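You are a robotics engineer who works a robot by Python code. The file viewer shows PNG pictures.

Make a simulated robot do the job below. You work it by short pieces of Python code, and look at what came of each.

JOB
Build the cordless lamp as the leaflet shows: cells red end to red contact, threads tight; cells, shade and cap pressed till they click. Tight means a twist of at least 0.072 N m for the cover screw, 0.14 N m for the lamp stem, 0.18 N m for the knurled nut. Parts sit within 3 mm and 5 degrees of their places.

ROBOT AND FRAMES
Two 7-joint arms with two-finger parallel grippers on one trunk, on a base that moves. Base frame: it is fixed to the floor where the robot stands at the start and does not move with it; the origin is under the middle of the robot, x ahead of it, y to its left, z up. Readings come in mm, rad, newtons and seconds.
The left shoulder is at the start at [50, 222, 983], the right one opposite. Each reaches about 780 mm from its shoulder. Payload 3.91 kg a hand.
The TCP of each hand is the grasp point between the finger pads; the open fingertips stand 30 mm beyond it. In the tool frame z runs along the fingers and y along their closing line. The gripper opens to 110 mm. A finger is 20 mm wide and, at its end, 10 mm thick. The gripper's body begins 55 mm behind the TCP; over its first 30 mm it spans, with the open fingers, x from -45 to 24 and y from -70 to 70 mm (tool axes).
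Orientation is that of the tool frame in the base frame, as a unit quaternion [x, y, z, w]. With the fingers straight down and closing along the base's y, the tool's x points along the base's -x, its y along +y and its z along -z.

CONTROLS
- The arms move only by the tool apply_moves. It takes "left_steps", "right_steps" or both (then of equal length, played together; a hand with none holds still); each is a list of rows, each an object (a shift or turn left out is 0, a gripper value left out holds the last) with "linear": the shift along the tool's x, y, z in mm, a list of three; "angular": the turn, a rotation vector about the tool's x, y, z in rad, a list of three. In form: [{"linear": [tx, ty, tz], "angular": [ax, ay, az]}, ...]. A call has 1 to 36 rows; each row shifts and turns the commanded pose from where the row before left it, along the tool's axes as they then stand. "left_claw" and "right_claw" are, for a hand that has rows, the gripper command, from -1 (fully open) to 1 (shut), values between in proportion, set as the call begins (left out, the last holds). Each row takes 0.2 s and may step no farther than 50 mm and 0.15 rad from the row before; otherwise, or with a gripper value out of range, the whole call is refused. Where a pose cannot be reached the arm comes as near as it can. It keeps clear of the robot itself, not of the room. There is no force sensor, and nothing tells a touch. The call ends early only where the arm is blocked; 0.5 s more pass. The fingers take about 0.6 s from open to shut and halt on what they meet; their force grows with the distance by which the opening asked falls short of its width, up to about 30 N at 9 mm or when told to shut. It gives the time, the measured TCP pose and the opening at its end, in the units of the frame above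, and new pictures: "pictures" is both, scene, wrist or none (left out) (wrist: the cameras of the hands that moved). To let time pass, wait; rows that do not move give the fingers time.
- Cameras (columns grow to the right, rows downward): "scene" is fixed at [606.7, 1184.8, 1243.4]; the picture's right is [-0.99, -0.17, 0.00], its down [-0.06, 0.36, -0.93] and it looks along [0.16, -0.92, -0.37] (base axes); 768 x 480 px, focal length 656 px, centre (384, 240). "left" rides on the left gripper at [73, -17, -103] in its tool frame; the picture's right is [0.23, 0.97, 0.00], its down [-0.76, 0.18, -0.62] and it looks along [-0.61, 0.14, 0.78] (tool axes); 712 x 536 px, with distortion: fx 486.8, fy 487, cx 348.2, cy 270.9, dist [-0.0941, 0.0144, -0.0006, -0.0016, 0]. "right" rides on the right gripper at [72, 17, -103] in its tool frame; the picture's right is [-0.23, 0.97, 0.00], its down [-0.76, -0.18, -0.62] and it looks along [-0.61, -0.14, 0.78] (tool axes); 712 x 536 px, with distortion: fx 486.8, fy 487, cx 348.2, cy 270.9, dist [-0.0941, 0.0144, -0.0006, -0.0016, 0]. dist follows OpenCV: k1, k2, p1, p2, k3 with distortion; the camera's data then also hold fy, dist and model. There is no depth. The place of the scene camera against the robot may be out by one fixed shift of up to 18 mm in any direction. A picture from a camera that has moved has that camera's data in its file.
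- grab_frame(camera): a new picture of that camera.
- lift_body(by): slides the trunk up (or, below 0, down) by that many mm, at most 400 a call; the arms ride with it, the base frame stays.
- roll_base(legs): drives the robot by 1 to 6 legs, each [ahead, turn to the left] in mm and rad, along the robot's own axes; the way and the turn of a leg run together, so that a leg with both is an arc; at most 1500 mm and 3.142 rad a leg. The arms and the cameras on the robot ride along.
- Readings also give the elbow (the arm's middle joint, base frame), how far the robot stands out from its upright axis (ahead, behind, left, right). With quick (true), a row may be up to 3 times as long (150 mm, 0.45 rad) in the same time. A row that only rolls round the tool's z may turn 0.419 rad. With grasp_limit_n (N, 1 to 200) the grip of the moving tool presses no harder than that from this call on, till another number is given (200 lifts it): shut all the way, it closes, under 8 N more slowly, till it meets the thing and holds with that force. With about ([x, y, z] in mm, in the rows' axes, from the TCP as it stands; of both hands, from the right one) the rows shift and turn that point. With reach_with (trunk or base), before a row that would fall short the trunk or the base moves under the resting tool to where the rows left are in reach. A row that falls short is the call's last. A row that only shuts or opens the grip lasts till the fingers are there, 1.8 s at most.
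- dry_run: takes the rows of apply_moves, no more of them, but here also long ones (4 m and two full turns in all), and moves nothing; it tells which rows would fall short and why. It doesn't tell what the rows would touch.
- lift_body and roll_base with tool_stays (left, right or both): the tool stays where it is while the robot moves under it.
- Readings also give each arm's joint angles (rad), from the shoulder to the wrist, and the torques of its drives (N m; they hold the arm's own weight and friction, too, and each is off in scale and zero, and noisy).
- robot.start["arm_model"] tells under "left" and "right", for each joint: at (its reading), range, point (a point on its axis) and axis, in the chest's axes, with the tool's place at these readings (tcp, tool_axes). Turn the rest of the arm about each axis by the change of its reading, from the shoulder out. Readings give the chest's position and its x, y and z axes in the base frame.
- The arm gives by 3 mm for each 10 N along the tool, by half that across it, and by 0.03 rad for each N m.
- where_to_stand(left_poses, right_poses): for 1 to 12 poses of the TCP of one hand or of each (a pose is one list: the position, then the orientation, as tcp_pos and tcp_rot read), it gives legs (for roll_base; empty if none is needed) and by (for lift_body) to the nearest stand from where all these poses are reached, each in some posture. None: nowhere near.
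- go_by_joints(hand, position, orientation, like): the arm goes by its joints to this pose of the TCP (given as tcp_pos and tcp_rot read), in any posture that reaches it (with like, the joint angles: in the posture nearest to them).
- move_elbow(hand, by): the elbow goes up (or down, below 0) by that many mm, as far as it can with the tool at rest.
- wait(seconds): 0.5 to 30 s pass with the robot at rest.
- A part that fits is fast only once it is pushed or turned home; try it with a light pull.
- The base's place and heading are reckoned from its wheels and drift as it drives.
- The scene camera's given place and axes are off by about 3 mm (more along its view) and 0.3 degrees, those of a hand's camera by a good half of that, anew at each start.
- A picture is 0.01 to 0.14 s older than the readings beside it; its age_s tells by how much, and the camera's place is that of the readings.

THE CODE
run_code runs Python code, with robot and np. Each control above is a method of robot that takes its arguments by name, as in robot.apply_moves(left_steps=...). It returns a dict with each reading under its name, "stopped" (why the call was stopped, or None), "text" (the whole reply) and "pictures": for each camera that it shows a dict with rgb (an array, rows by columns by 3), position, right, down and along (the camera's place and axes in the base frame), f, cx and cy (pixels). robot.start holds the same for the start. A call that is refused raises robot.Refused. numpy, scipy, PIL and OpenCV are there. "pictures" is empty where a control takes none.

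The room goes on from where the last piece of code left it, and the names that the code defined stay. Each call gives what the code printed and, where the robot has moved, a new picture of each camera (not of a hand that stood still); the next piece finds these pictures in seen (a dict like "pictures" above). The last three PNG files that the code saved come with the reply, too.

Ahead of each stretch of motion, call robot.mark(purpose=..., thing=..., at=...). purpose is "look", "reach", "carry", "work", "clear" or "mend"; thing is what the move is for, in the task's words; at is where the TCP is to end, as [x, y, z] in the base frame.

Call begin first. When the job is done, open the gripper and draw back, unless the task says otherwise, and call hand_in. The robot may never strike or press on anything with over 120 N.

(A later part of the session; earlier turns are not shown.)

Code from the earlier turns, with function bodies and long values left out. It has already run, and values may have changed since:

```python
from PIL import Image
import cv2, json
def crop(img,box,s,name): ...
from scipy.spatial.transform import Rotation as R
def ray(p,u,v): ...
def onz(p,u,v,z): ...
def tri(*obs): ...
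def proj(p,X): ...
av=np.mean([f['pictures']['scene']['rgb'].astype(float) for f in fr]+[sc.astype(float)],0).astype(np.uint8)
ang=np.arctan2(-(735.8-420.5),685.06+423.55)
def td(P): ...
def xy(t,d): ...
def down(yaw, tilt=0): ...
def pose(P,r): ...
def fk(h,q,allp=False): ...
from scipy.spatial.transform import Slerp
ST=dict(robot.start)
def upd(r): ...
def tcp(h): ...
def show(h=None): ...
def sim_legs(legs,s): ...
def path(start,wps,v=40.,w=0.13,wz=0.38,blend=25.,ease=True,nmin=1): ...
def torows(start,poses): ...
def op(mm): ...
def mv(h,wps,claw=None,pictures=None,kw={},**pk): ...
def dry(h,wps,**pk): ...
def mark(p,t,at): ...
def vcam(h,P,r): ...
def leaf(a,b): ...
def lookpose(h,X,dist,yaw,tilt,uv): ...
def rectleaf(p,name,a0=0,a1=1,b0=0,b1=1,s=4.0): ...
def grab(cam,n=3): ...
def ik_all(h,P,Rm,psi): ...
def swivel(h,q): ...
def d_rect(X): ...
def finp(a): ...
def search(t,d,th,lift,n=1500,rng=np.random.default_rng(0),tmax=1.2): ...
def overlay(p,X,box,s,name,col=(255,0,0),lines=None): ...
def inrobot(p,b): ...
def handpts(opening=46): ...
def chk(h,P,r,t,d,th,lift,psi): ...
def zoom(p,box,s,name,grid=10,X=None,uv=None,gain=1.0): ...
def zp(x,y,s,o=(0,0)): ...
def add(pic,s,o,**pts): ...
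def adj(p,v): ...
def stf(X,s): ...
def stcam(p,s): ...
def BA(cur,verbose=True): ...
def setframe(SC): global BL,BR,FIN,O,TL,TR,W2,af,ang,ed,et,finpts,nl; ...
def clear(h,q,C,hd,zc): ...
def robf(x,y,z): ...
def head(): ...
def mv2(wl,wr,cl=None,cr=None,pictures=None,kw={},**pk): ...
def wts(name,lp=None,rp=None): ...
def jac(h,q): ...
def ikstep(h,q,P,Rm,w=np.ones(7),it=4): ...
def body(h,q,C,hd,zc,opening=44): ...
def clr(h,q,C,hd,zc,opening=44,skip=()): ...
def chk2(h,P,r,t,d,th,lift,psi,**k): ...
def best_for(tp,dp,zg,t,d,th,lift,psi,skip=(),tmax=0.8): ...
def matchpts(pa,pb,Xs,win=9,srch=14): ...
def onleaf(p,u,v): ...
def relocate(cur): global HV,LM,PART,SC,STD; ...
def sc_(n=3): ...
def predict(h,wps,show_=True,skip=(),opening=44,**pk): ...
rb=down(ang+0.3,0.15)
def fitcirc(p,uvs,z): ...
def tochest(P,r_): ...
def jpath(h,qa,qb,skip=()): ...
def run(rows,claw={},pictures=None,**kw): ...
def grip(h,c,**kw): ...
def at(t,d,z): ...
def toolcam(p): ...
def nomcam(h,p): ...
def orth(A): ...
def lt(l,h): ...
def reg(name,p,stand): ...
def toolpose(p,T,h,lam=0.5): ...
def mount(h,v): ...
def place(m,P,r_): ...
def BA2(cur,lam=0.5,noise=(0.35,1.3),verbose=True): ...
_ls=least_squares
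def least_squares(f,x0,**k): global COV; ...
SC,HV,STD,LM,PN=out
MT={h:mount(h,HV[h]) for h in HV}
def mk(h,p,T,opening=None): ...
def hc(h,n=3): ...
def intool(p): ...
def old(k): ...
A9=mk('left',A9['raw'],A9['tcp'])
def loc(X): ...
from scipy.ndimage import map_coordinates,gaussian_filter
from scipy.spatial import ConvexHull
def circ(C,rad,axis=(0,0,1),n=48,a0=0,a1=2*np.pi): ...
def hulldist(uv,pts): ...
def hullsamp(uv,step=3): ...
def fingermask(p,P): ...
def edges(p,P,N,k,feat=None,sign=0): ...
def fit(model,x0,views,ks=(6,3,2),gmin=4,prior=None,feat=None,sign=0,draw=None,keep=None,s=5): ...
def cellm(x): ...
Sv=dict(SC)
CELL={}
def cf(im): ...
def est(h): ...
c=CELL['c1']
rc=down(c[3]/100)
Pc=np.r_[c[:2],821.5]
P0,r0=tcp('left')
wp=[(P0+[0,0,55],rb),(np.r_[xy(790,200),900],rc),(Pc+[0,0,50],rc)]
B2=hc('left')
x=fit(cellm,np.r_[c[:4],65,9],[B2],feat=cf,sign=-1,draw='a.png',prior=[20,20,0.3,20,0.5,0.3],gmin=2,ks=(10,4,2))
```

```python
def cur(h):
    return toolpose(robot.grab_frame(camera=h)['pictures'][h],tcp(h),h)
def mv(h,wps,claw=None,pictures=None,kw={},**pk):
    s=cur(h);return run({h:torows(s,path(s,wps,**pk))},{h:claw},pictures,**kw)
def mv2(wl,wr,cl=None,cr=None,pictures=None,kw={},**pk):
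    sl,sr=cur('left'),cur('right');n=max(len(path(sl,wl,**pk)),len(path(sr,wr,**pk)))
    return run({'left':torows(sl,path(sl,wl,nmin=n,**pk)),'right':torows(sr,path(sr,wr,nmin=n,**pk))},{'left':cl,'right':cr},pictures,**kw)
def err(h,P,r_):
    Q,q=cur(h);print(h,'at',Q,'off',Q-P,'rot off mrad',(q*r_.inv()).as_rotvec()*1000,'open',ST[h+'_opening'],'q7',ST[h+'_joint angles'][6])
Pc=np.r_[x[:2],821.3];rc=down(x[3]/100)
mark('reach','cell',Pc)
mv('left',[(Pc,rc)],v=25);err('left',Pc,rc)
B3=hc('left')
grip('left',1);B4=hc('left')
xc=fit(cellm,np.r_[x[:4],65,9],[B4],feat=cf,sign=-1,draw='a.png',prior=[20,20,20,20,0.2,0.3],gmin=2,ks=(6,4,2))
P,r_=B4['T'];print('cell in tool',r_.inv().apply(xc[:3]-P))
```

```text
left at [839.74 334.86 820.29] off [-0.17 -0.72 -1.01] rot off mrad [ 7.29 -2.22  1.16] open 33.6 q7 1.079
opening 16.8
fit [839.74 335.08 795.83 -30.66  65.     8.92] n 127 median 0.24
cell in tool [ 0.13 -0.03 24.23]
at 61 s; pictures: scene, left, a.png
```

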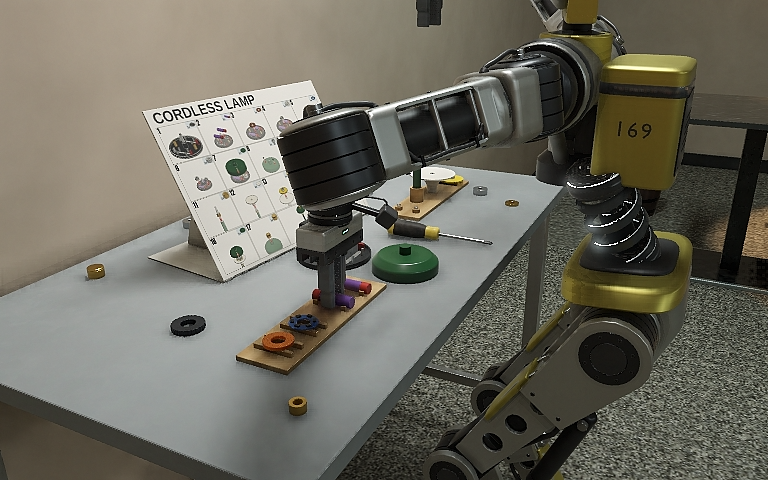

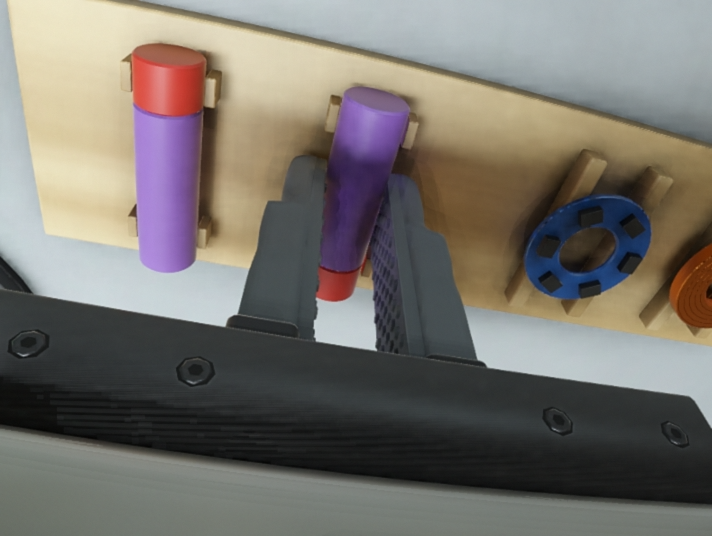

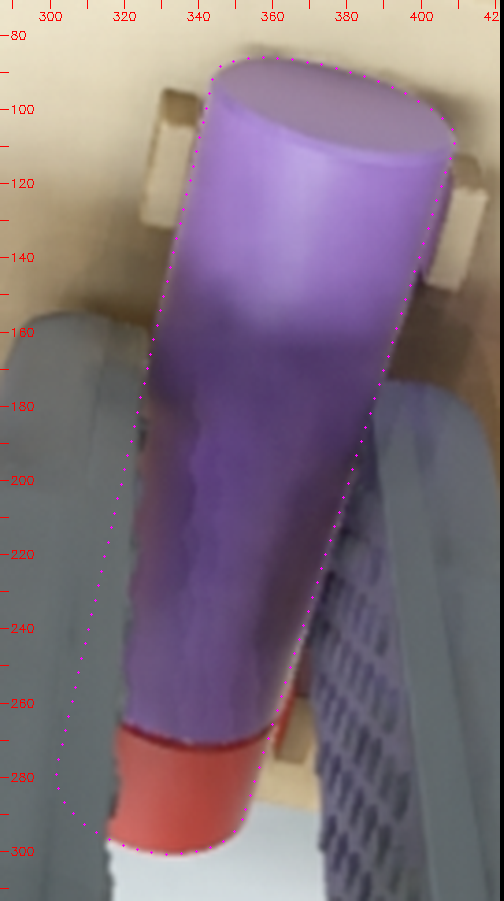

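```python
Bc=np.array([884.3,137.8]);ba=np.arctan2(0.965,0.263)   # base centre, direction from the red side to the other
def bp(a,b,z):
    """base-plate coordinates: a along the posts (+ = left, away from red), b = + far"""
    u=np.array([np.cos(ba),np.sin(ba)]);return np.r_[Bc+a*u+b*np.array([u[1],-u[0]]),z]
P0,r0=cur('left');rh=down(ba-np.pi)
Ph=bp(0,35.8,852)
wp=[(P0+[0,0,60],r0),(bp(45,30,890),rh),(bp(0,35.8,885),rh),(Ph,rh)]
predict('left',wp,opening=18)
mark('carry','cell',bp(0,35.8,817))
mv('left',wp,v=32,blend=20);err('left',Ph,rh)
B5=hc('left');zoom(B5,(100,0,560,340),3.3,'a.png',gain=1.4,X=[bp(0,0,841.4),bp(42.3,0,805.4),bp(-42.3,0,805.4)]+[bp(33.6,35.8+s*5.8,797.3) for s in(-1,1)])
```

```text
q end [ 1.49  0.53 -1.67  1.71  1.48 -1.44 -0.33] min [ 1.42  0.53 -1.74  1.71  1.32 -1.5  -0.36] max [ 1.56  1.32 -1.64  2.36  1.54 -1.38  1.07] err 0.0 swivel 1.53 {'leaf': 41, 'wall': 303, 'stem': 284, 'white': 333, 'shade': 75, 'cover': 401}
left at [921.88 128.07 851.76] off [ 3.04 -0.32 -0.24] rot off mrad [-1.08  4.37 -2.27] open 0.0 q7 -0.349
at 64 s; pictures: scene, left, a.png
```

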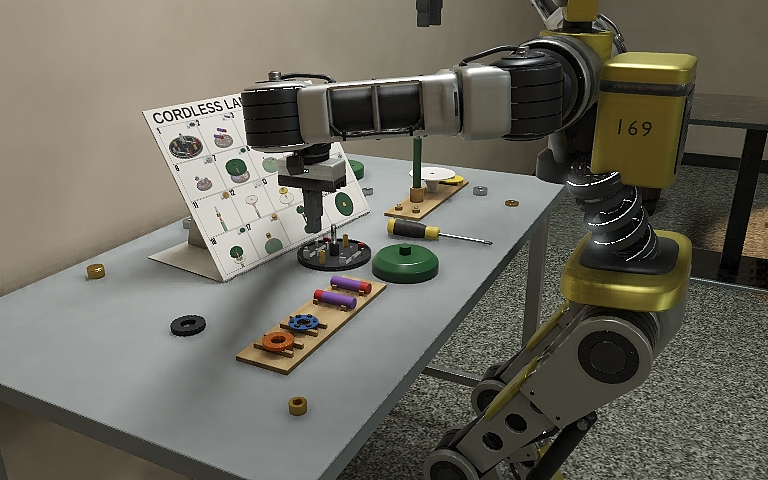

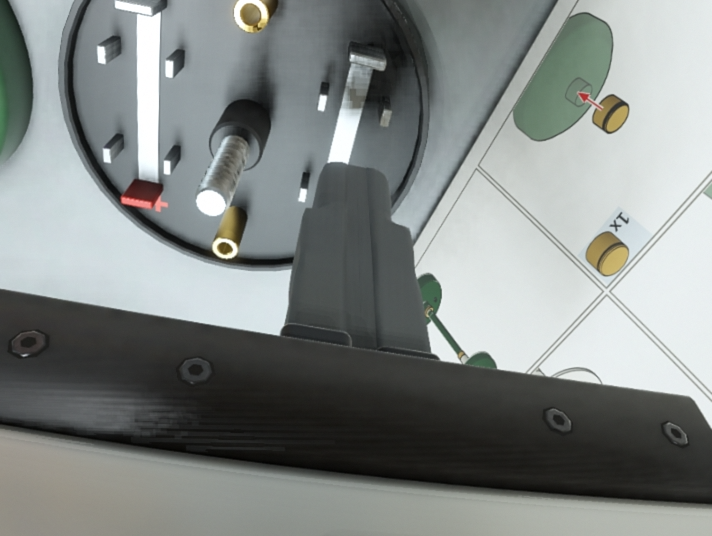

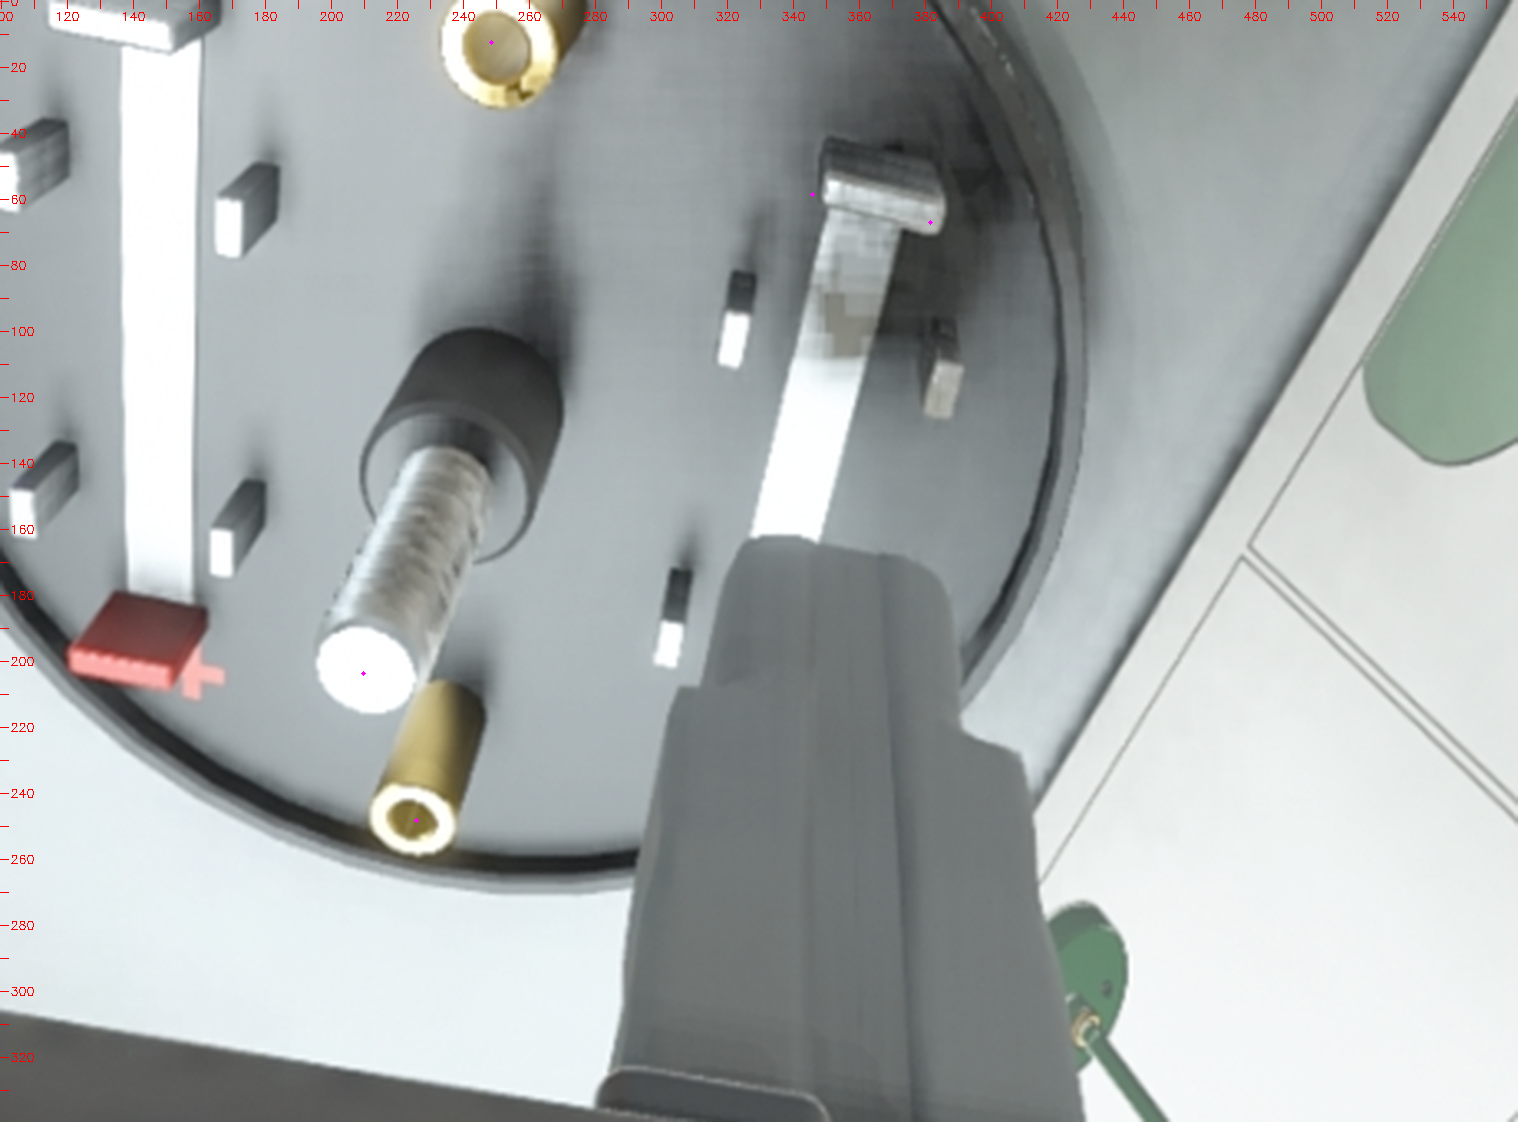

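```python
o=(100,0)
for n,uv,z in(('stud',(366,669),841.4),('pL',(497,48),805.4),('pR',(412,818),805.4)): print(n,onz(B5,*zp(*uv,3.3,o),z))
print(tri((B5,*zp(366,669,3.3,o)),(A9,*zp(1301-884,631,2.6,(190,0)))),tri((B5,*zp(412,818,3.3,o)),(A9,*zp(979-884,282,2.6,(190,0)))))
Sx=sc_();xs=fit(cellm,np.r_[x[:4],64,8.8],[Sx],feat=cf,sign=-1,draw='a.png',prior=[20,20,0.5,20,0.5,0.3],gmin=2,ks=(4,2));print(xs-x)
Pc=np.r_[xs[:2],819]
wp=[(bp(0,35.8,888),rh),(np.r_[xy(790,215),890],down(ang-0.5)),(Pc+[0,0,45],rc)]
predict('left',wp)
mark('mend','cell',Pc)
mv('left',wp,claw=op(34),v=38);show('left')
B6=hc('left')
x=fit(cellm,np.r_[xs[:2],795.5,xs[3],65,9],[B6],feat=cf,sign=-1,draw='b.png',prior=[20,20,0.3,20,0.5,0.3],gmin=2,ks=(10,4,2))
```

```text
stud [884.63 138.15 841.4 ]
pL [895.89 178.08 805.4 ]
pR [872.81  97.25 805.4 ]
(array([884.55, 137.89, 841.09]), [0.09, 0.09]) (array([872.9 ,  96.96, 805.42]), [0.28, 0.28])
fit [837.17 334.43 795.65 -30.03  63.95   8.72] n 110 median 0.19
[-2.74 -1.15 -0.01  0.47 -0.78 -0.04]
q end [ 1.48  1.32 -1.7   2.37  1.4  -1.44  1.07] min [ 1.48  0.53 -1.7   1.7   1.4  -1.5  -0.34] max [ 1.55  1.32 -1.64  2.37  1.54 -1.44  1.07] err 0.0 swivel 1.5 {'leaf': 35, 'wall': 300, 'stem': 284, 'white': 336, 'shade': 55, 'cover': 403}
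left [835.7 334.9 862.6] td [845.06 163.24] z-axis [-0.0, -0.002, -1.0] open 33.9 q [1.503, 1.33, -1.707, 2.375, 1.412, -1.442, 1.073] elbow [760.0, 610.5, 1092.8]
base [464.5, 173.4, -0.32] chest [468.4, 173.2, 1101.9] t 67.7
fit [836.64 335.54 795.49 -30.85  64.6    8.66] n 214 median 0.23
at 68 s; pictures: scene, left, a.png, b.png
```

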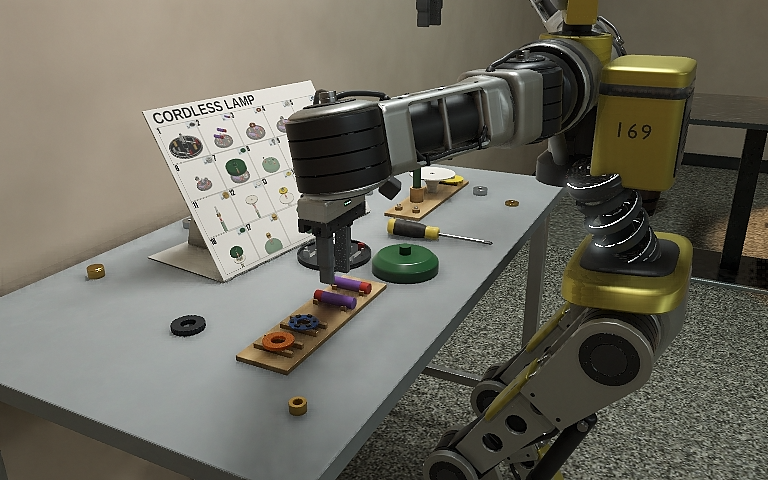

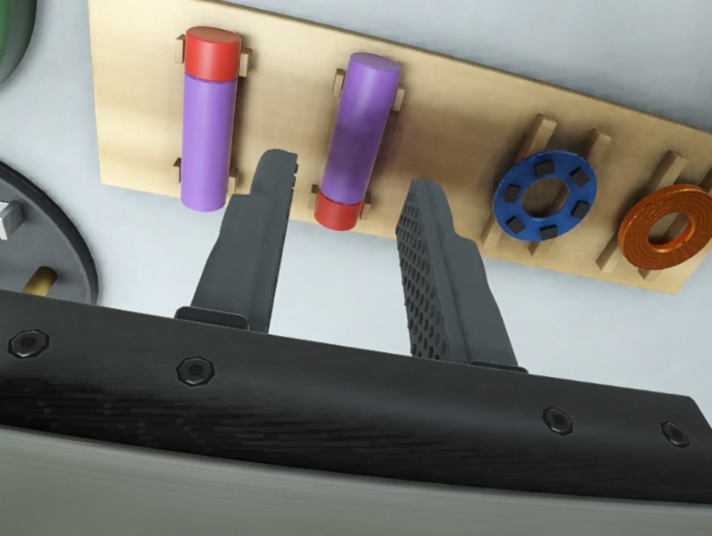

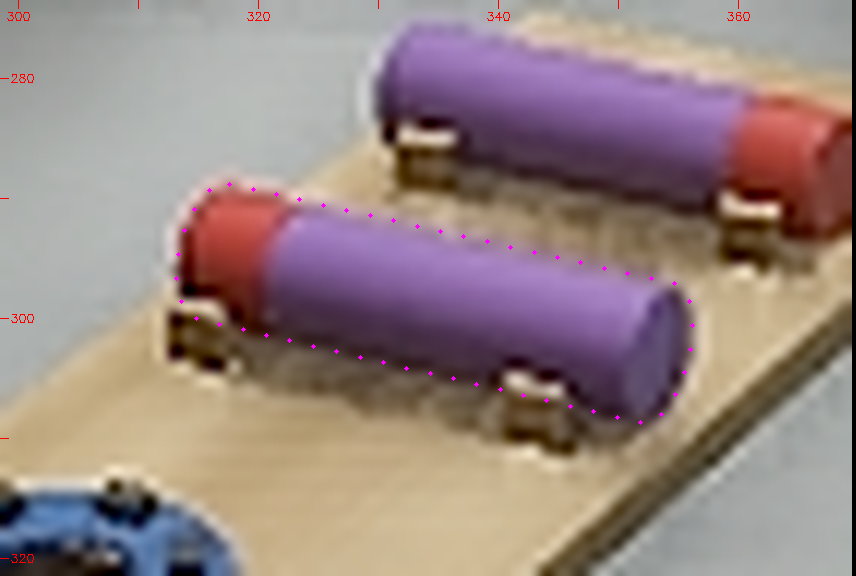

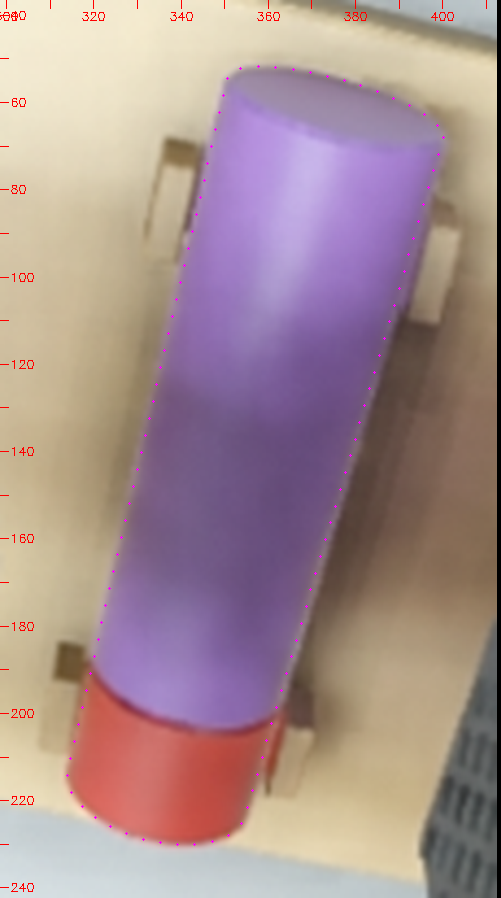

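```python
Pc=np.r_[x[:2],817.8];rc=down(x[3]/100)
mark('reach','cell',Pc)
mv('left',[(Pc,rc)],v=22);err('left',Pc,rc)
run({'left':[{},{},{}]},{'left':1});print(ST['left_opening'],ST['clock'])
def cell_in(p,x0,f='a.png'):
    def m(v):
        a=np.array([np.cos(v[3]/100)*np.cos(v[4]/100),np.sin(v[3]/100)*np.cos(v[4]/100),np.sin(v[4]/100)]);return [np.vstack([circ(v[:3]+s*a*32.4,8.85,a) for s in(-1,1)])]
    q=intool(p);q['open']=p['open'];q['hand']=p['hand']
    return fit(m,x0,[q],feat=cf,sign=-1,draw=f,prior=[10,10,10,10,5],gmin=2,ks=(12,5,2))
B7=hc('left');ci=cell_in(B7,[0,0,22,0,0])
mark('carry','cell',bp(0,35.8,815))
run({'left':[{'linear':[0,0,-d]} for d in(1.5,3,4.5,5)]},{'left':1});print(ST['left_opening'],ST['clock'])
B8=hc('left');ci=cell_in(B8,ci,'b.png')
```

```text
left at [837.11 336.36 819.2 ] off [0.47 0.83 1.4 ] rot off mrad [-2.22 -1.85 -2.99] open 33.9 q7 1.065
16.9 69.9
fit [-0.03 -0.02 24.07 -0.27 -0.46] n 142 median 0.29
16.9 71.1
fit [ 0.34 -0.05 23.64 -0.17 -0.79] n 145 median 0.21
at 71 s; pictures: scene, left, a.png, b.png
```

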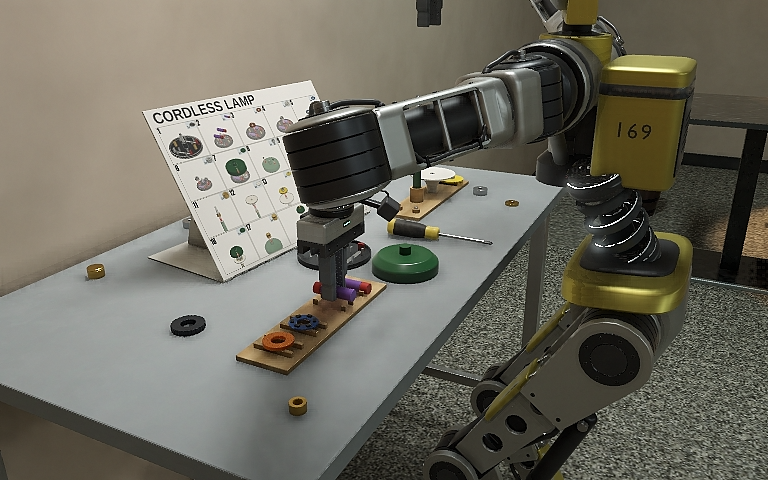

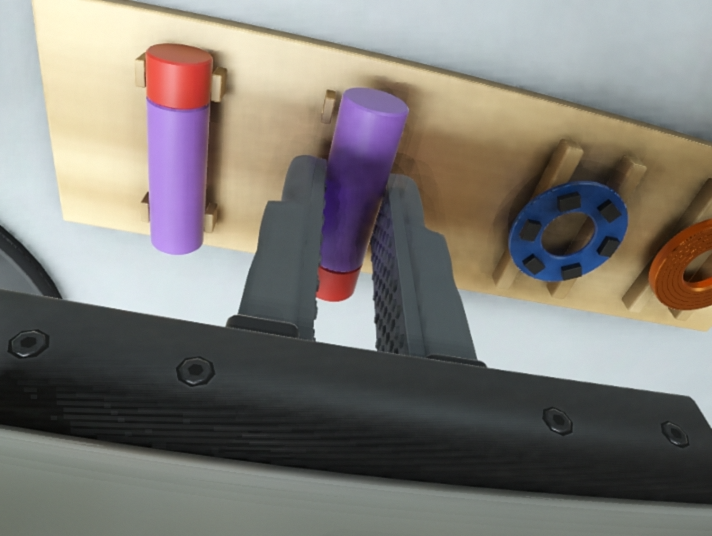

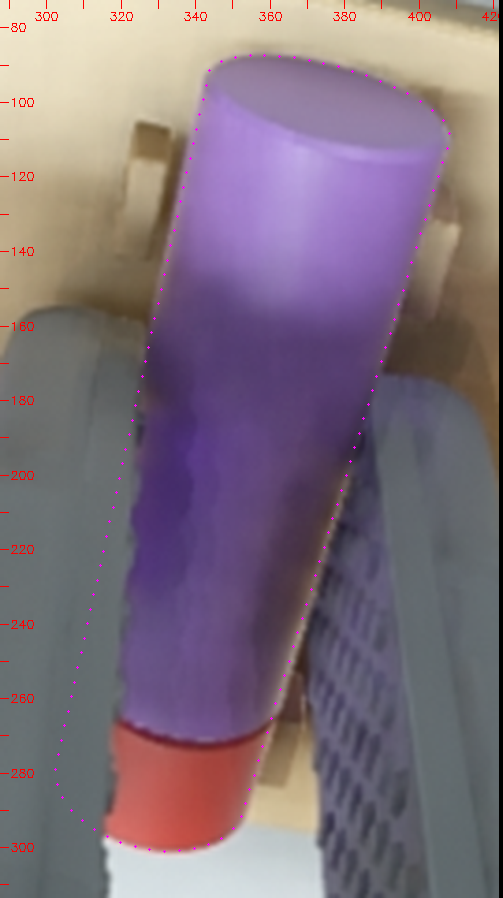

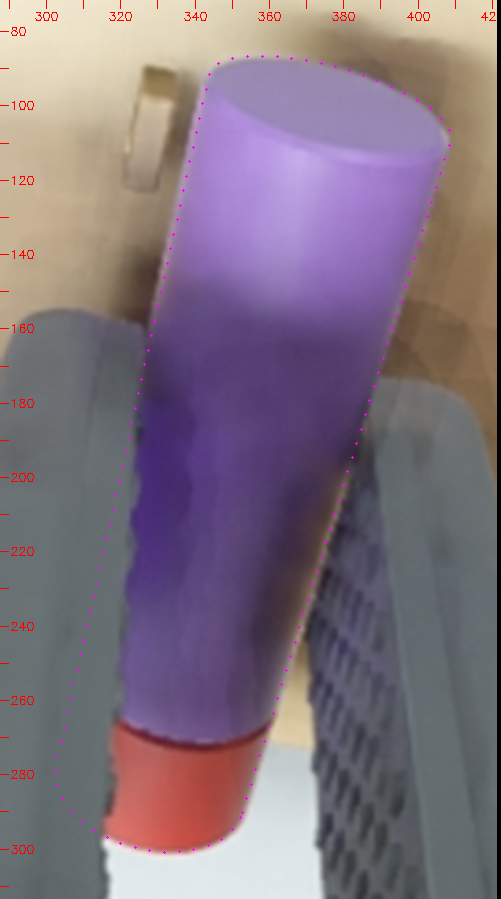

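```python
def path(start,wps,v=40.,w=0.13,blend=25.,ease=True,nmin=1,a0=0.3,soft=False):
    """poses (P,R) per row along waypoints; corners rounded; speed ramps up and down"""
    pts=[start]+list(wps);Ps=[];Qs=[]
    for (P0,r0),(P1,r1) in zip(pts[:-1],pts[1:]):
        rv=(r0.inv()*r1).as_rotvec();n=max(2,int(max(np.linalg.norm(np.array(P1)-P0),np.linalg.norm(rv)*v/w)))
        for s in np.arange(n)/n:
            Ps.append(np.array(P0)+s*(np.array(P1)-P0));Qs.append((r0*R.from_rotvec(rv*s)).as_quat())
    Ps.append(np.array(pts[-1][0],float));Qs.append(pts[-1][1].as_quat())
    Ps=np.array(Ps);Qs=np.array(Qs)
    for i in range(1,len(Qs)):
        if Qs[i]@Qs[i-1]<0:Qs[i]*=-1
    if len(wps)>1 and blend>0:
        A=np.c_[Ps,Qs];B=A.copy();N=len(A)
        for i in range(N):
            k=int(min(blend,i,N-1-i));B[i]=A[i-k:i+k+1].mean(0)
        Ps,Qs=B[:,:3],B[:,3:]/np.linalg.norm(B[:,3:],axis=1)[:,None]
    Rs=R.from_quat(Qs)
    c=np.maximum(np.linalg.norm(np.diff(Ps,axis=0),axis=1)/v,(Rs[:-1].inv()*Rs[1:]).magnitude()/w)+1e-9
    c=np.r_[0,np.cumsum(c)];tot=c[-1]
    up=[min(1,a/v) for a in(1.5,3.5,7,14,25)] if soft else [0.35,0.7];dn=[0.15,0.45,0.8]
    n=max(1,nmin)
    while True:
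        wt=np.ones(n)
        if ease:
            for i,a in enumerate(up[:n]):wt[i]=min(wt[i],a)
            for i,a in enumerate(dn[:n]):wt[n-1-i]=min(wt[n-1-i],a)
        if wt.sum()>=tot:break
        n+=1
    s=np.cumsum(wt)/wt.sum()*tot;sl=Slerp(c,Rs)
    return [(np.array([np.interp(a,c,Ps[:,k]) for k in range(3)]),sl(min(a,tot))) for a in s]
CL={'left':1,'right':op(44)}
_run=run
def run(rows,claw={},pictures=None,**kw):
    for h in rows:
        if claw.get(h) is not None:CL[h]=claw[h]
    return _run(rows,{h:(CL[h] if (claw.get(h) is not None or CL[h]==1) else None) for h in rows},pictures,**kw)
def grip(h,c,n=2,**kw):
    r=run({h:[{}]*n},{h:c},**kw);print('opening',ST[h+'_opening']);return r
Bc=np.array([884.55,137.85]);ba=np.arctan2(80.9,23.05)
def bl(X):
    u=np.array([np.cos(ba),np.sin(ba)]);d=np.array(X)[:2]-Bc;return np.array([d@u,d@[u[1],-u[0]]])
for n,uv,z in(('neg edge',(824,203),797.3),('neg edge',(938,234),797.3),('clip',(734,340),795.3),('clip',(942,388),795.3),('clip',(668,644),795.3),('near red edge',(70,645),797.3),('near red edge',(178,664),797.3),('near neg',(50,33),797.3),('near neg',(168,53),797.3),('nclip',(229,228),795.3),('nclip',(222,553),795.3),('nclip',(22,513),795.3)): print(n,bl(onz(B5,*zp(*uv,3.3,(100,0)),z)))
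P0,r0=cur('left');rh=down(ba-np.pi);Ph=bp(0,35.7,838)
wp=[(P0+[0,0,50],r0),(bp(45,32,888),rh),(bp(0,35.7,880),rh),(Ph,rh)]
mark('carry','cell',bp(0,35.7,816))
mv('left',wp,v=32,blend=20);err('left',Ph,rh)
B9=hc('left');ci=cell_in(B9,ci,'b.png')
zoom(B9,(150,0,500,340),3.5,'a.png',gain=1.2,X=[bp(0,0,841.4),bp(42,0,805.4),bp(-42,0,805.4)]+[bp(33.6,35.7+s*5.8,797.3) for s in(-1,1)])
```

```text
neg edge [33.32 30.72]
neg edge [33.09 42.01]
clip [17.55 25.17]
clip [17.66 46.91]
clip [-18.63  24.95]
near red edge [-33.17 -41.94]
near red edge [-32.91 -29.57]
near neg [ 32.84 -41.65]
near neg [ 33.26 -30.82]
nclip [ 17.57 -25.32]
nclip [-18.57 -25.28]
nclip [-18.52 -47.34]
left at [919.  127.8 837.4] off [ 0.12 -0.27 -0.6 ] rot off mrad [ 5.29  3.12 -2.63] open 16.5 q7 -0.347
fit [ 0.79 -0.4  22.57 -0.9  -2.44] n 143 median 0.36
at 75 s; pictures: scene, left, b.png, a.png
```

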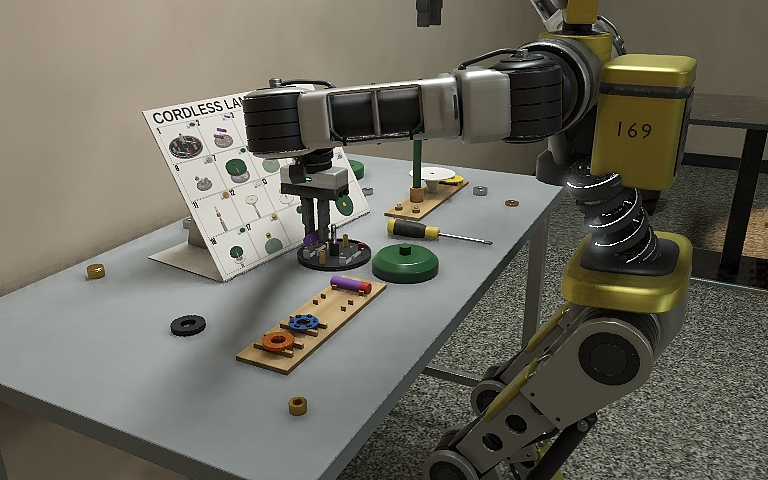

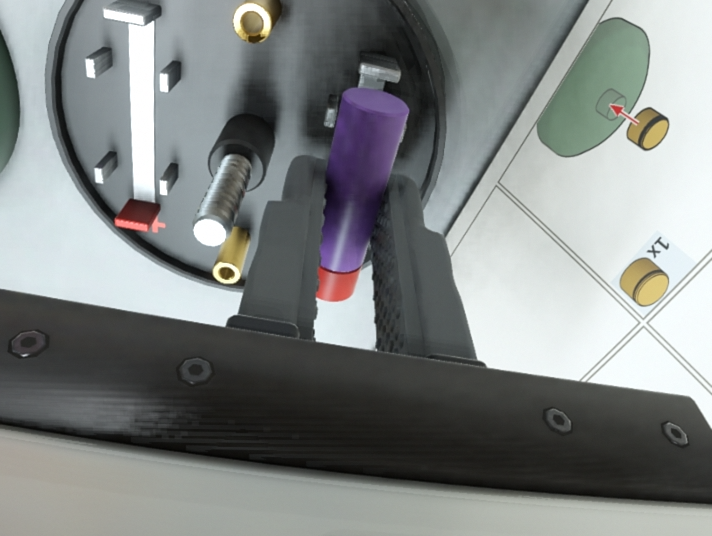

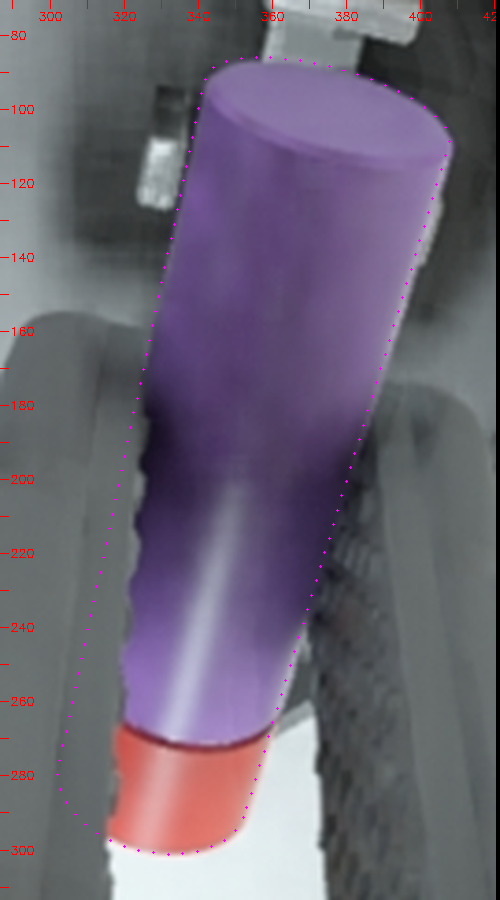

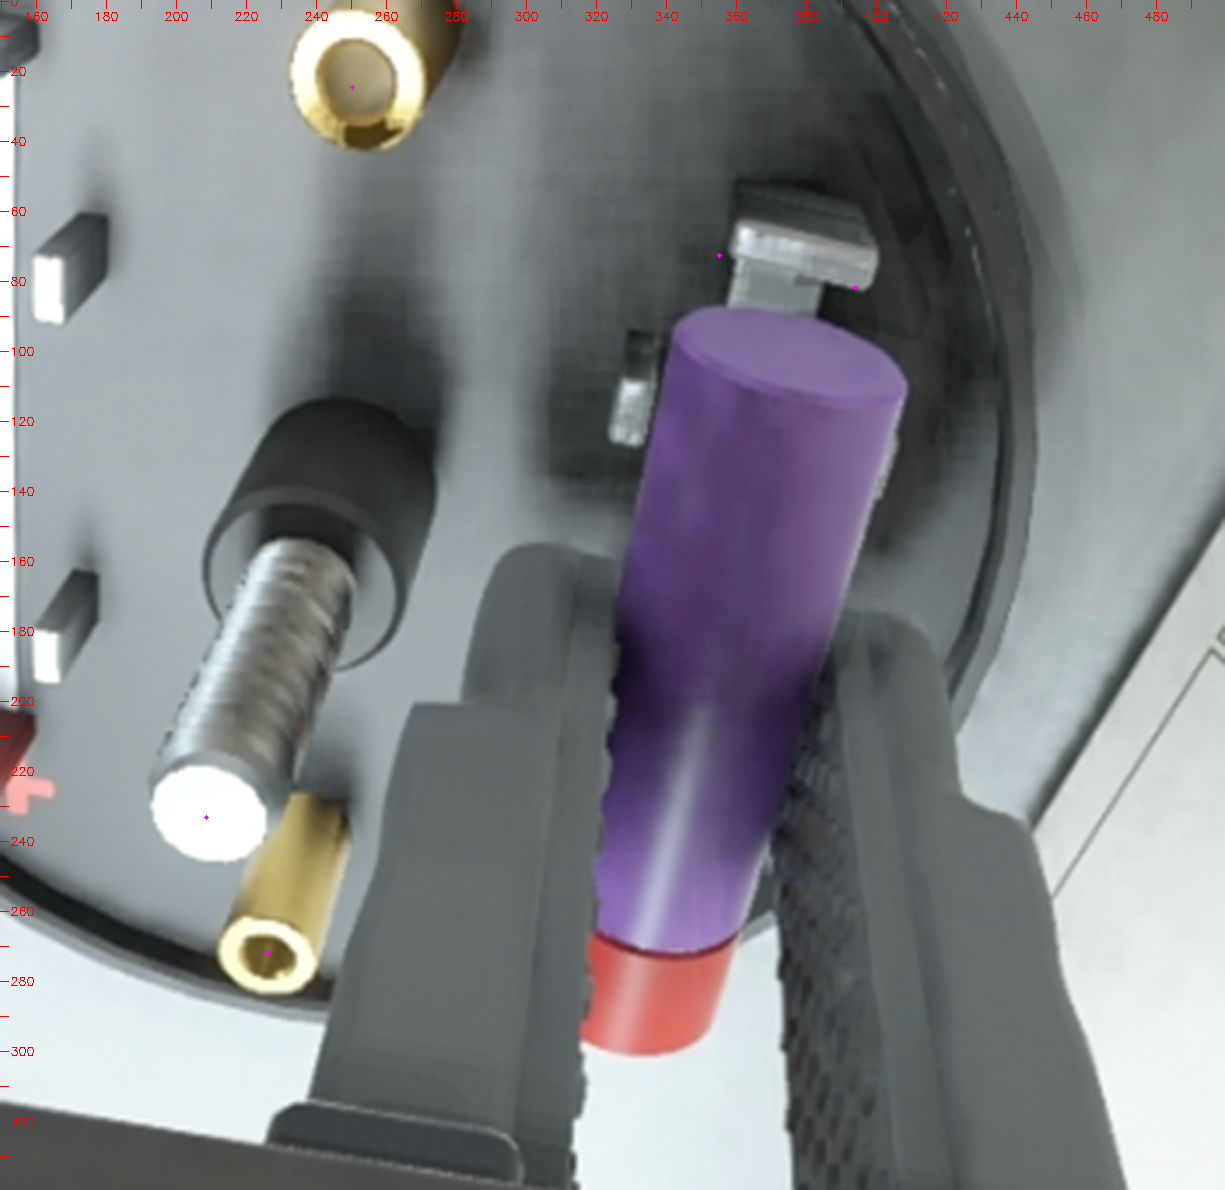

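```python
def tl(p,uv,z):
    """point seen at uv at world height z, in the tool frame"""
    P,r_=p['T'];return r_.inv().apply(onz(p,*uv,z)-P)
o=(150,0)
for n,uv,z in(('edge',(733,257),797.3),('edge',(868,291),797.3),('clip',(631,412),795.3),('stud',(210,812),841.2),('pL',(357,80),805.4),('pR',(267,956),805.4)):
    X=onz(B9,*zp(*uv,3.5,o),z);print(n,bl(X),tl(B9,zp(*uv,3.5,o),z))
P,r_=B9['T'];cw=P+r_.apply([0,0,24]);print('cell',bl(cw),cw[2],(r_*rh.inv()).as_rotvec()*1000)
```

```text
edge [33.71 31.05] [33.75 -4.75 40.27]
edge [33.55 42.67] [33.62  6.88 40.22]
clip [18.04 25.59] [ 18.06 -10.16  42.23]
stud [0.39 0.24] [  0.54 -35.67  -3.63]
pL [42.56  0.28] [ 42.56 -35.58  32.34]
pR [-42.44   0.06] [-42.45 -35.57  31.98]
cell [-0.12 35.78] 813.4051417640867 [ 5.29  3.12 -2.63]
at 75 s; pictures: none, as the robot has not moved
```

```python
P,r_=B9['T'];H1=P+r_.apply([0.2,0.8,40]);print(bl(H1))
Pt=np.r_[H1[:2],824.5]
mark('carry','cell',np.r_[H1[:2],816])
mv('left',[(np.r_[H1[:2],833],rh),(Pt,rh)],v=6,blend=2);err('left',Pt,rh)
B10=hc('left');ci=cell_in(B10,[0,0,24,0,0],None)
zoom(B10,(200,40,480,320),4.2,'a.png',gain=1.2)
```

```text
[ 0.15 36.51]
left at [918.97 127.85 824.15] off [-0.73 -0.14 -0.35] rot off mrad [-4.46  2.2  -1.31] open 16.5 q7 -0.353
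fit [ 0.24 -0.53 22.34 -0.96 -4.36] n 135 median 0.27
at 76 s; pictures: scene, left, a.png
```

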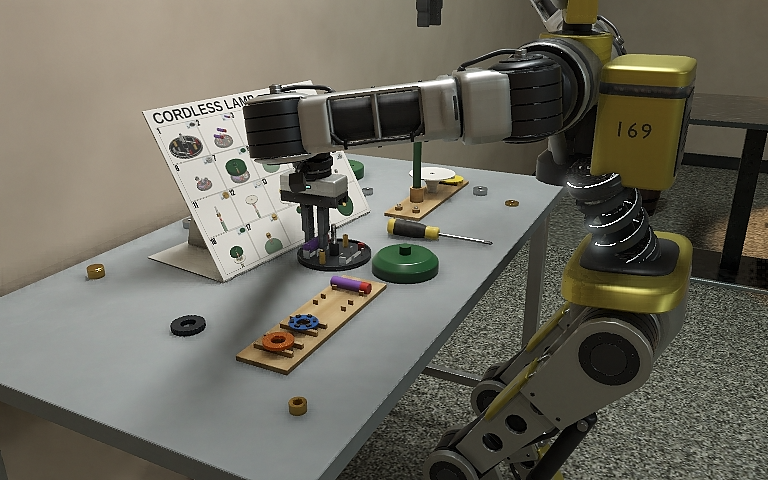

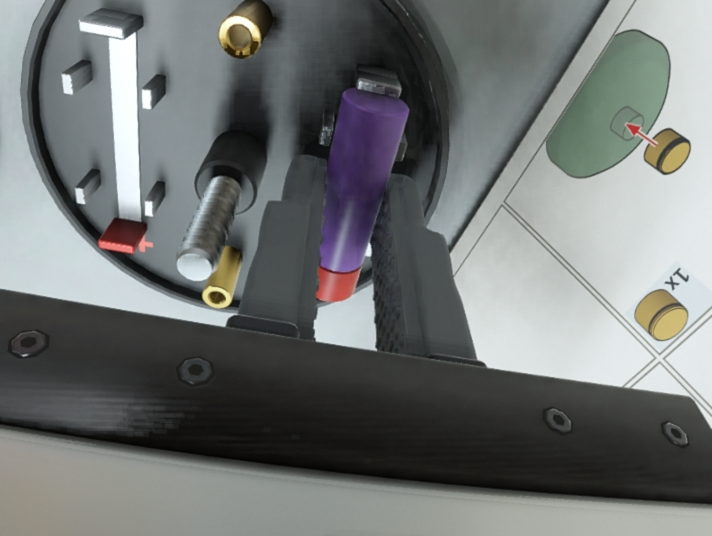

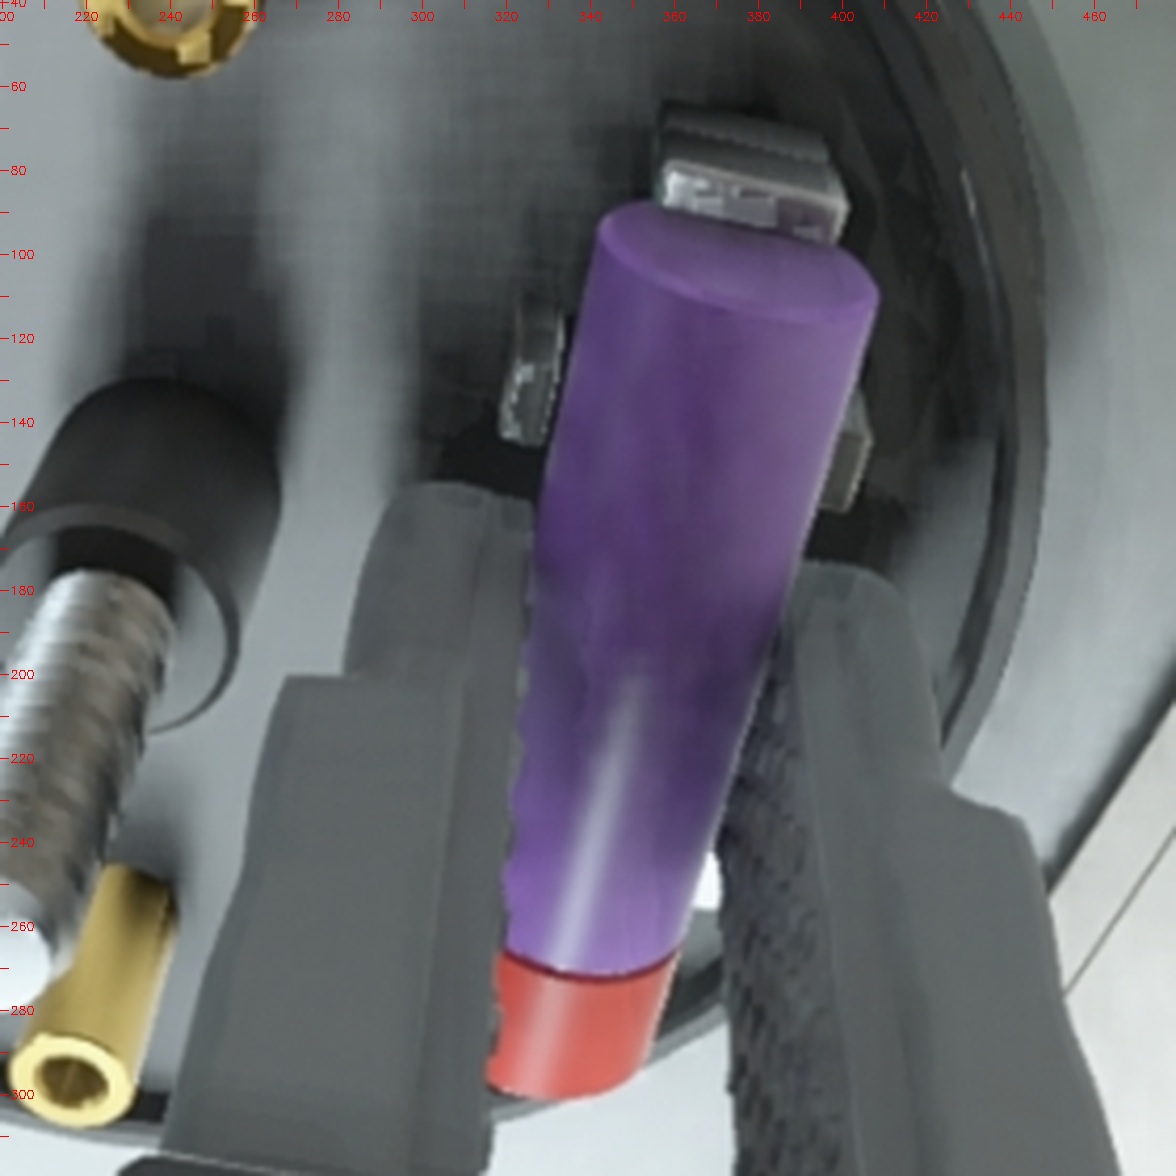

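```python
def rel(h,steps,claw=None,**kw):
    return run({h:[{'linear':[float(a) for a in s]} for s in steps]},{h:claw},**kw)
def cellstate(f='a.png'):
    p=hc('left');P,r_=p['T'];print('tcp',P,'bl',bl(P),'open',p['open'],'torques',ST['left_joint torques']);zoom(p,(170,40,480,320),3.8,f,gain=1.2);return p
mark('work','cell',np.r_[H1[:2],816])
rel('left',[[0,0,3],[0,0,3],[0,0,3],[0,0,2],[0,0,2]])
B11=cellstate();ci=cell_in(B11,[0,0,24,0,0],None)
```

```text
tcp [918.94 128.01 816.74] bl [-0.04 35.77] open 16.5 torques [7.75, -0.95, 2.86, -0.58, -0.29, 0.37, 0.12]
fit [ 1.03 -0.64 21.1   0.2   0.5 ] n 104 median 0.39
at 77 s; pictures: scene, left, a.png
```

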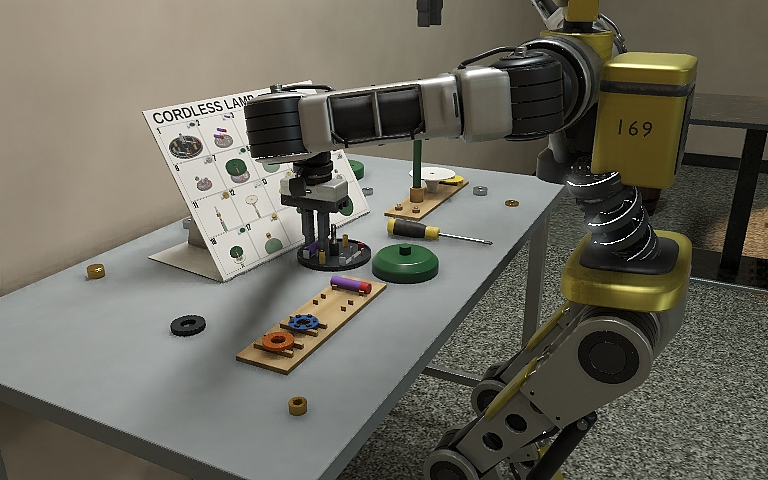

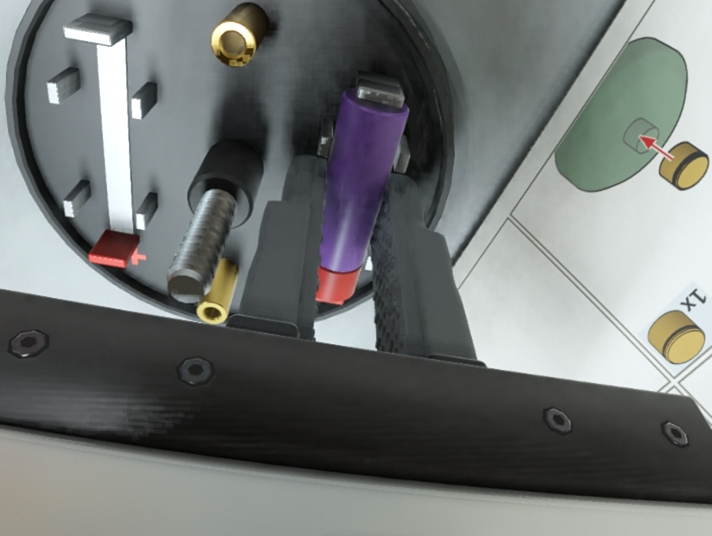

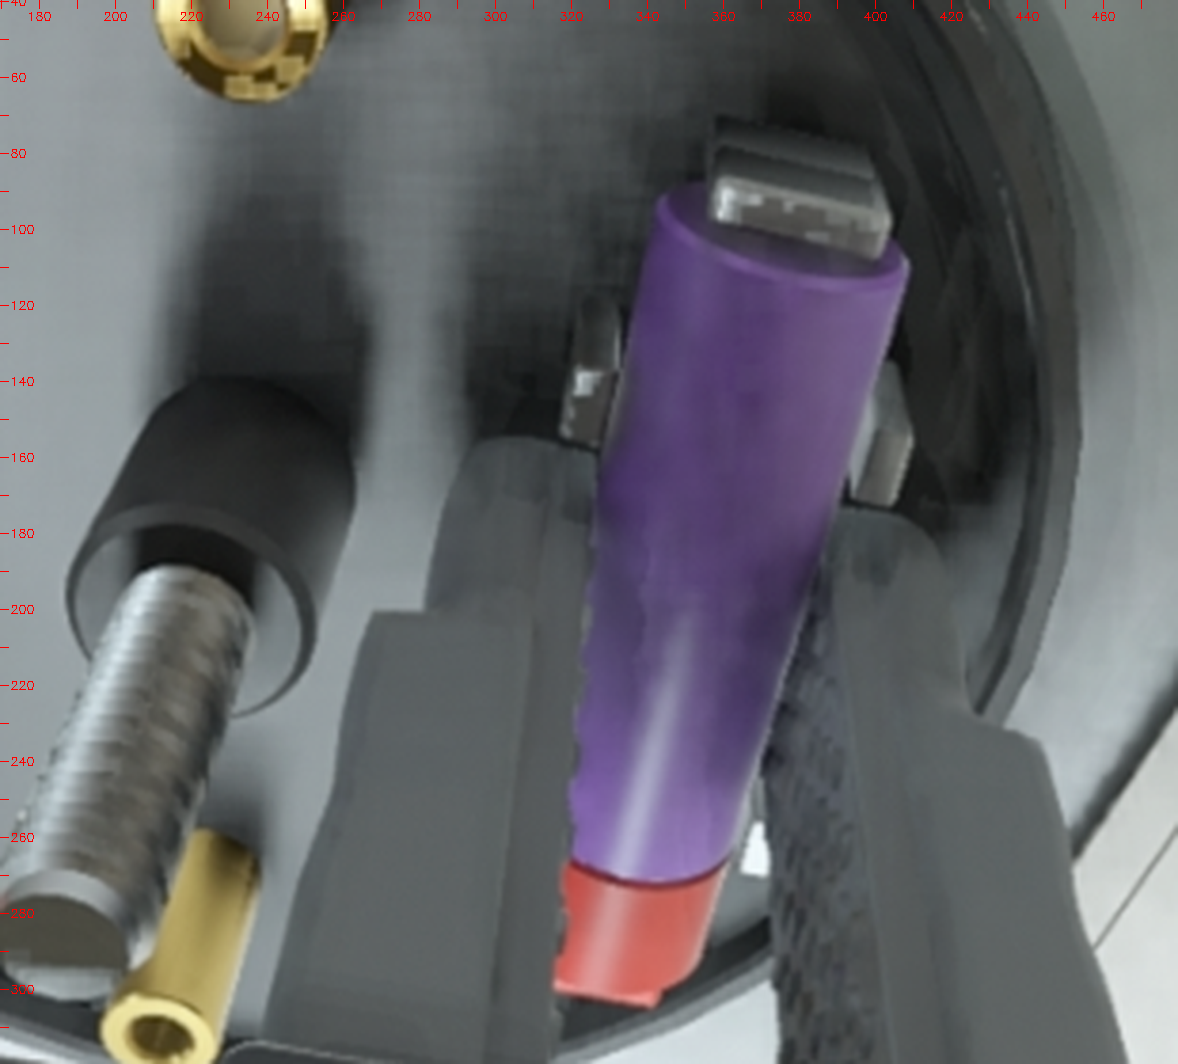

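```python
rel('left',[[0,0,2],[0,0,2]])
B12=cellstate('a.png')
rel('left',[[0,0,-4],[0,0,-4],[0,0,-2],[0,0,-1.5],[0,0,-1.5]])
B13=cellstate('b.png')
def diffpix(p,q,uvs,win=10):
    ga=cv2.cvtColor(p['rgb'],cv2.COLOR_RGB2GRAY).astype(np.float32);gb=cv2.cvtColor(q['rgb'],cv2.COLOR_RGB2GRAY).astype(np.float32);out=[]
    for u,v in uvs:
        u,v=int(u),int(v);T=ga[v-win:v+win+1,u-win:u+win+1];s=12;m=cv2.matchTemplate(gb[max(0,v-win-s):v+win+s+1,u-win-s:u+win+s+1],T,cv2.TM_CCOEFF_NORMED);j,i=np.unravel_index(m.argmax(),m.shape)
        i=np.clip(i,1,m.shape[1]-2);j=np.clip(j,1,m.shape[0]-2)
        dx=(m[j,i-1]-m[j,i+1])/(2*(m[j,i-1]-2*m[j,i]+m[j,i+1]));dy=(m[j-1,i]-m[j+1,i])/(2*(m[j-1,i]-2*m[j,i]+m[j+1,i]))
        out.append((round(float(i+dx-s),1),round(float(j+dy-min(s,v-win)),1),round(float(m.max()),2)))
    return out
uvs=[(360,97),(400,104),(348,272),(212,311),(113,250),(232,44),(405,160),(672,338)]
print(diffpix(B11,B12,uvs));print(diffpix(B12,B13,uvs))
```

```text
tcp [918.89 127.94 816.29] bl [-0.12 35.74] open 16.5 torques [5.62, -0.76, 1.17, -0.03, -0.23, 0.95, 0.17]
tcp [917.93 127.55 819.45] bl [-0.76 34.93] open 16.5 torques [11.65, 0.08, 5.06, 0.69, -0.06, -0.08, 0.15]
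[(0.5, 0.1, 0.97), (0.4, 0.4, 0.96), (-0.1, 0.1, 0.98), (-0.5, 0.8, 0.97), (-4.9, -0.0, 1.0), (0.6, 0.1, 0.97), (-0.0, 0.8, 0.98), (0.1, 0.1, 1.0)]
[(-0.4, -0.2, 0.95), (-0.2, 0.1, 0.97), (0.0, 0.1, 0.98), (-0.6, -3.4, 0.96), (2.5, -5.0, 0.99), (-0.3, -1.6, 0.92), (-0.1, -0.5, 0.97), (-0.8, -10.8, 0.99)]
at 80 s; pictures: scene, left, a.png, b.png
```

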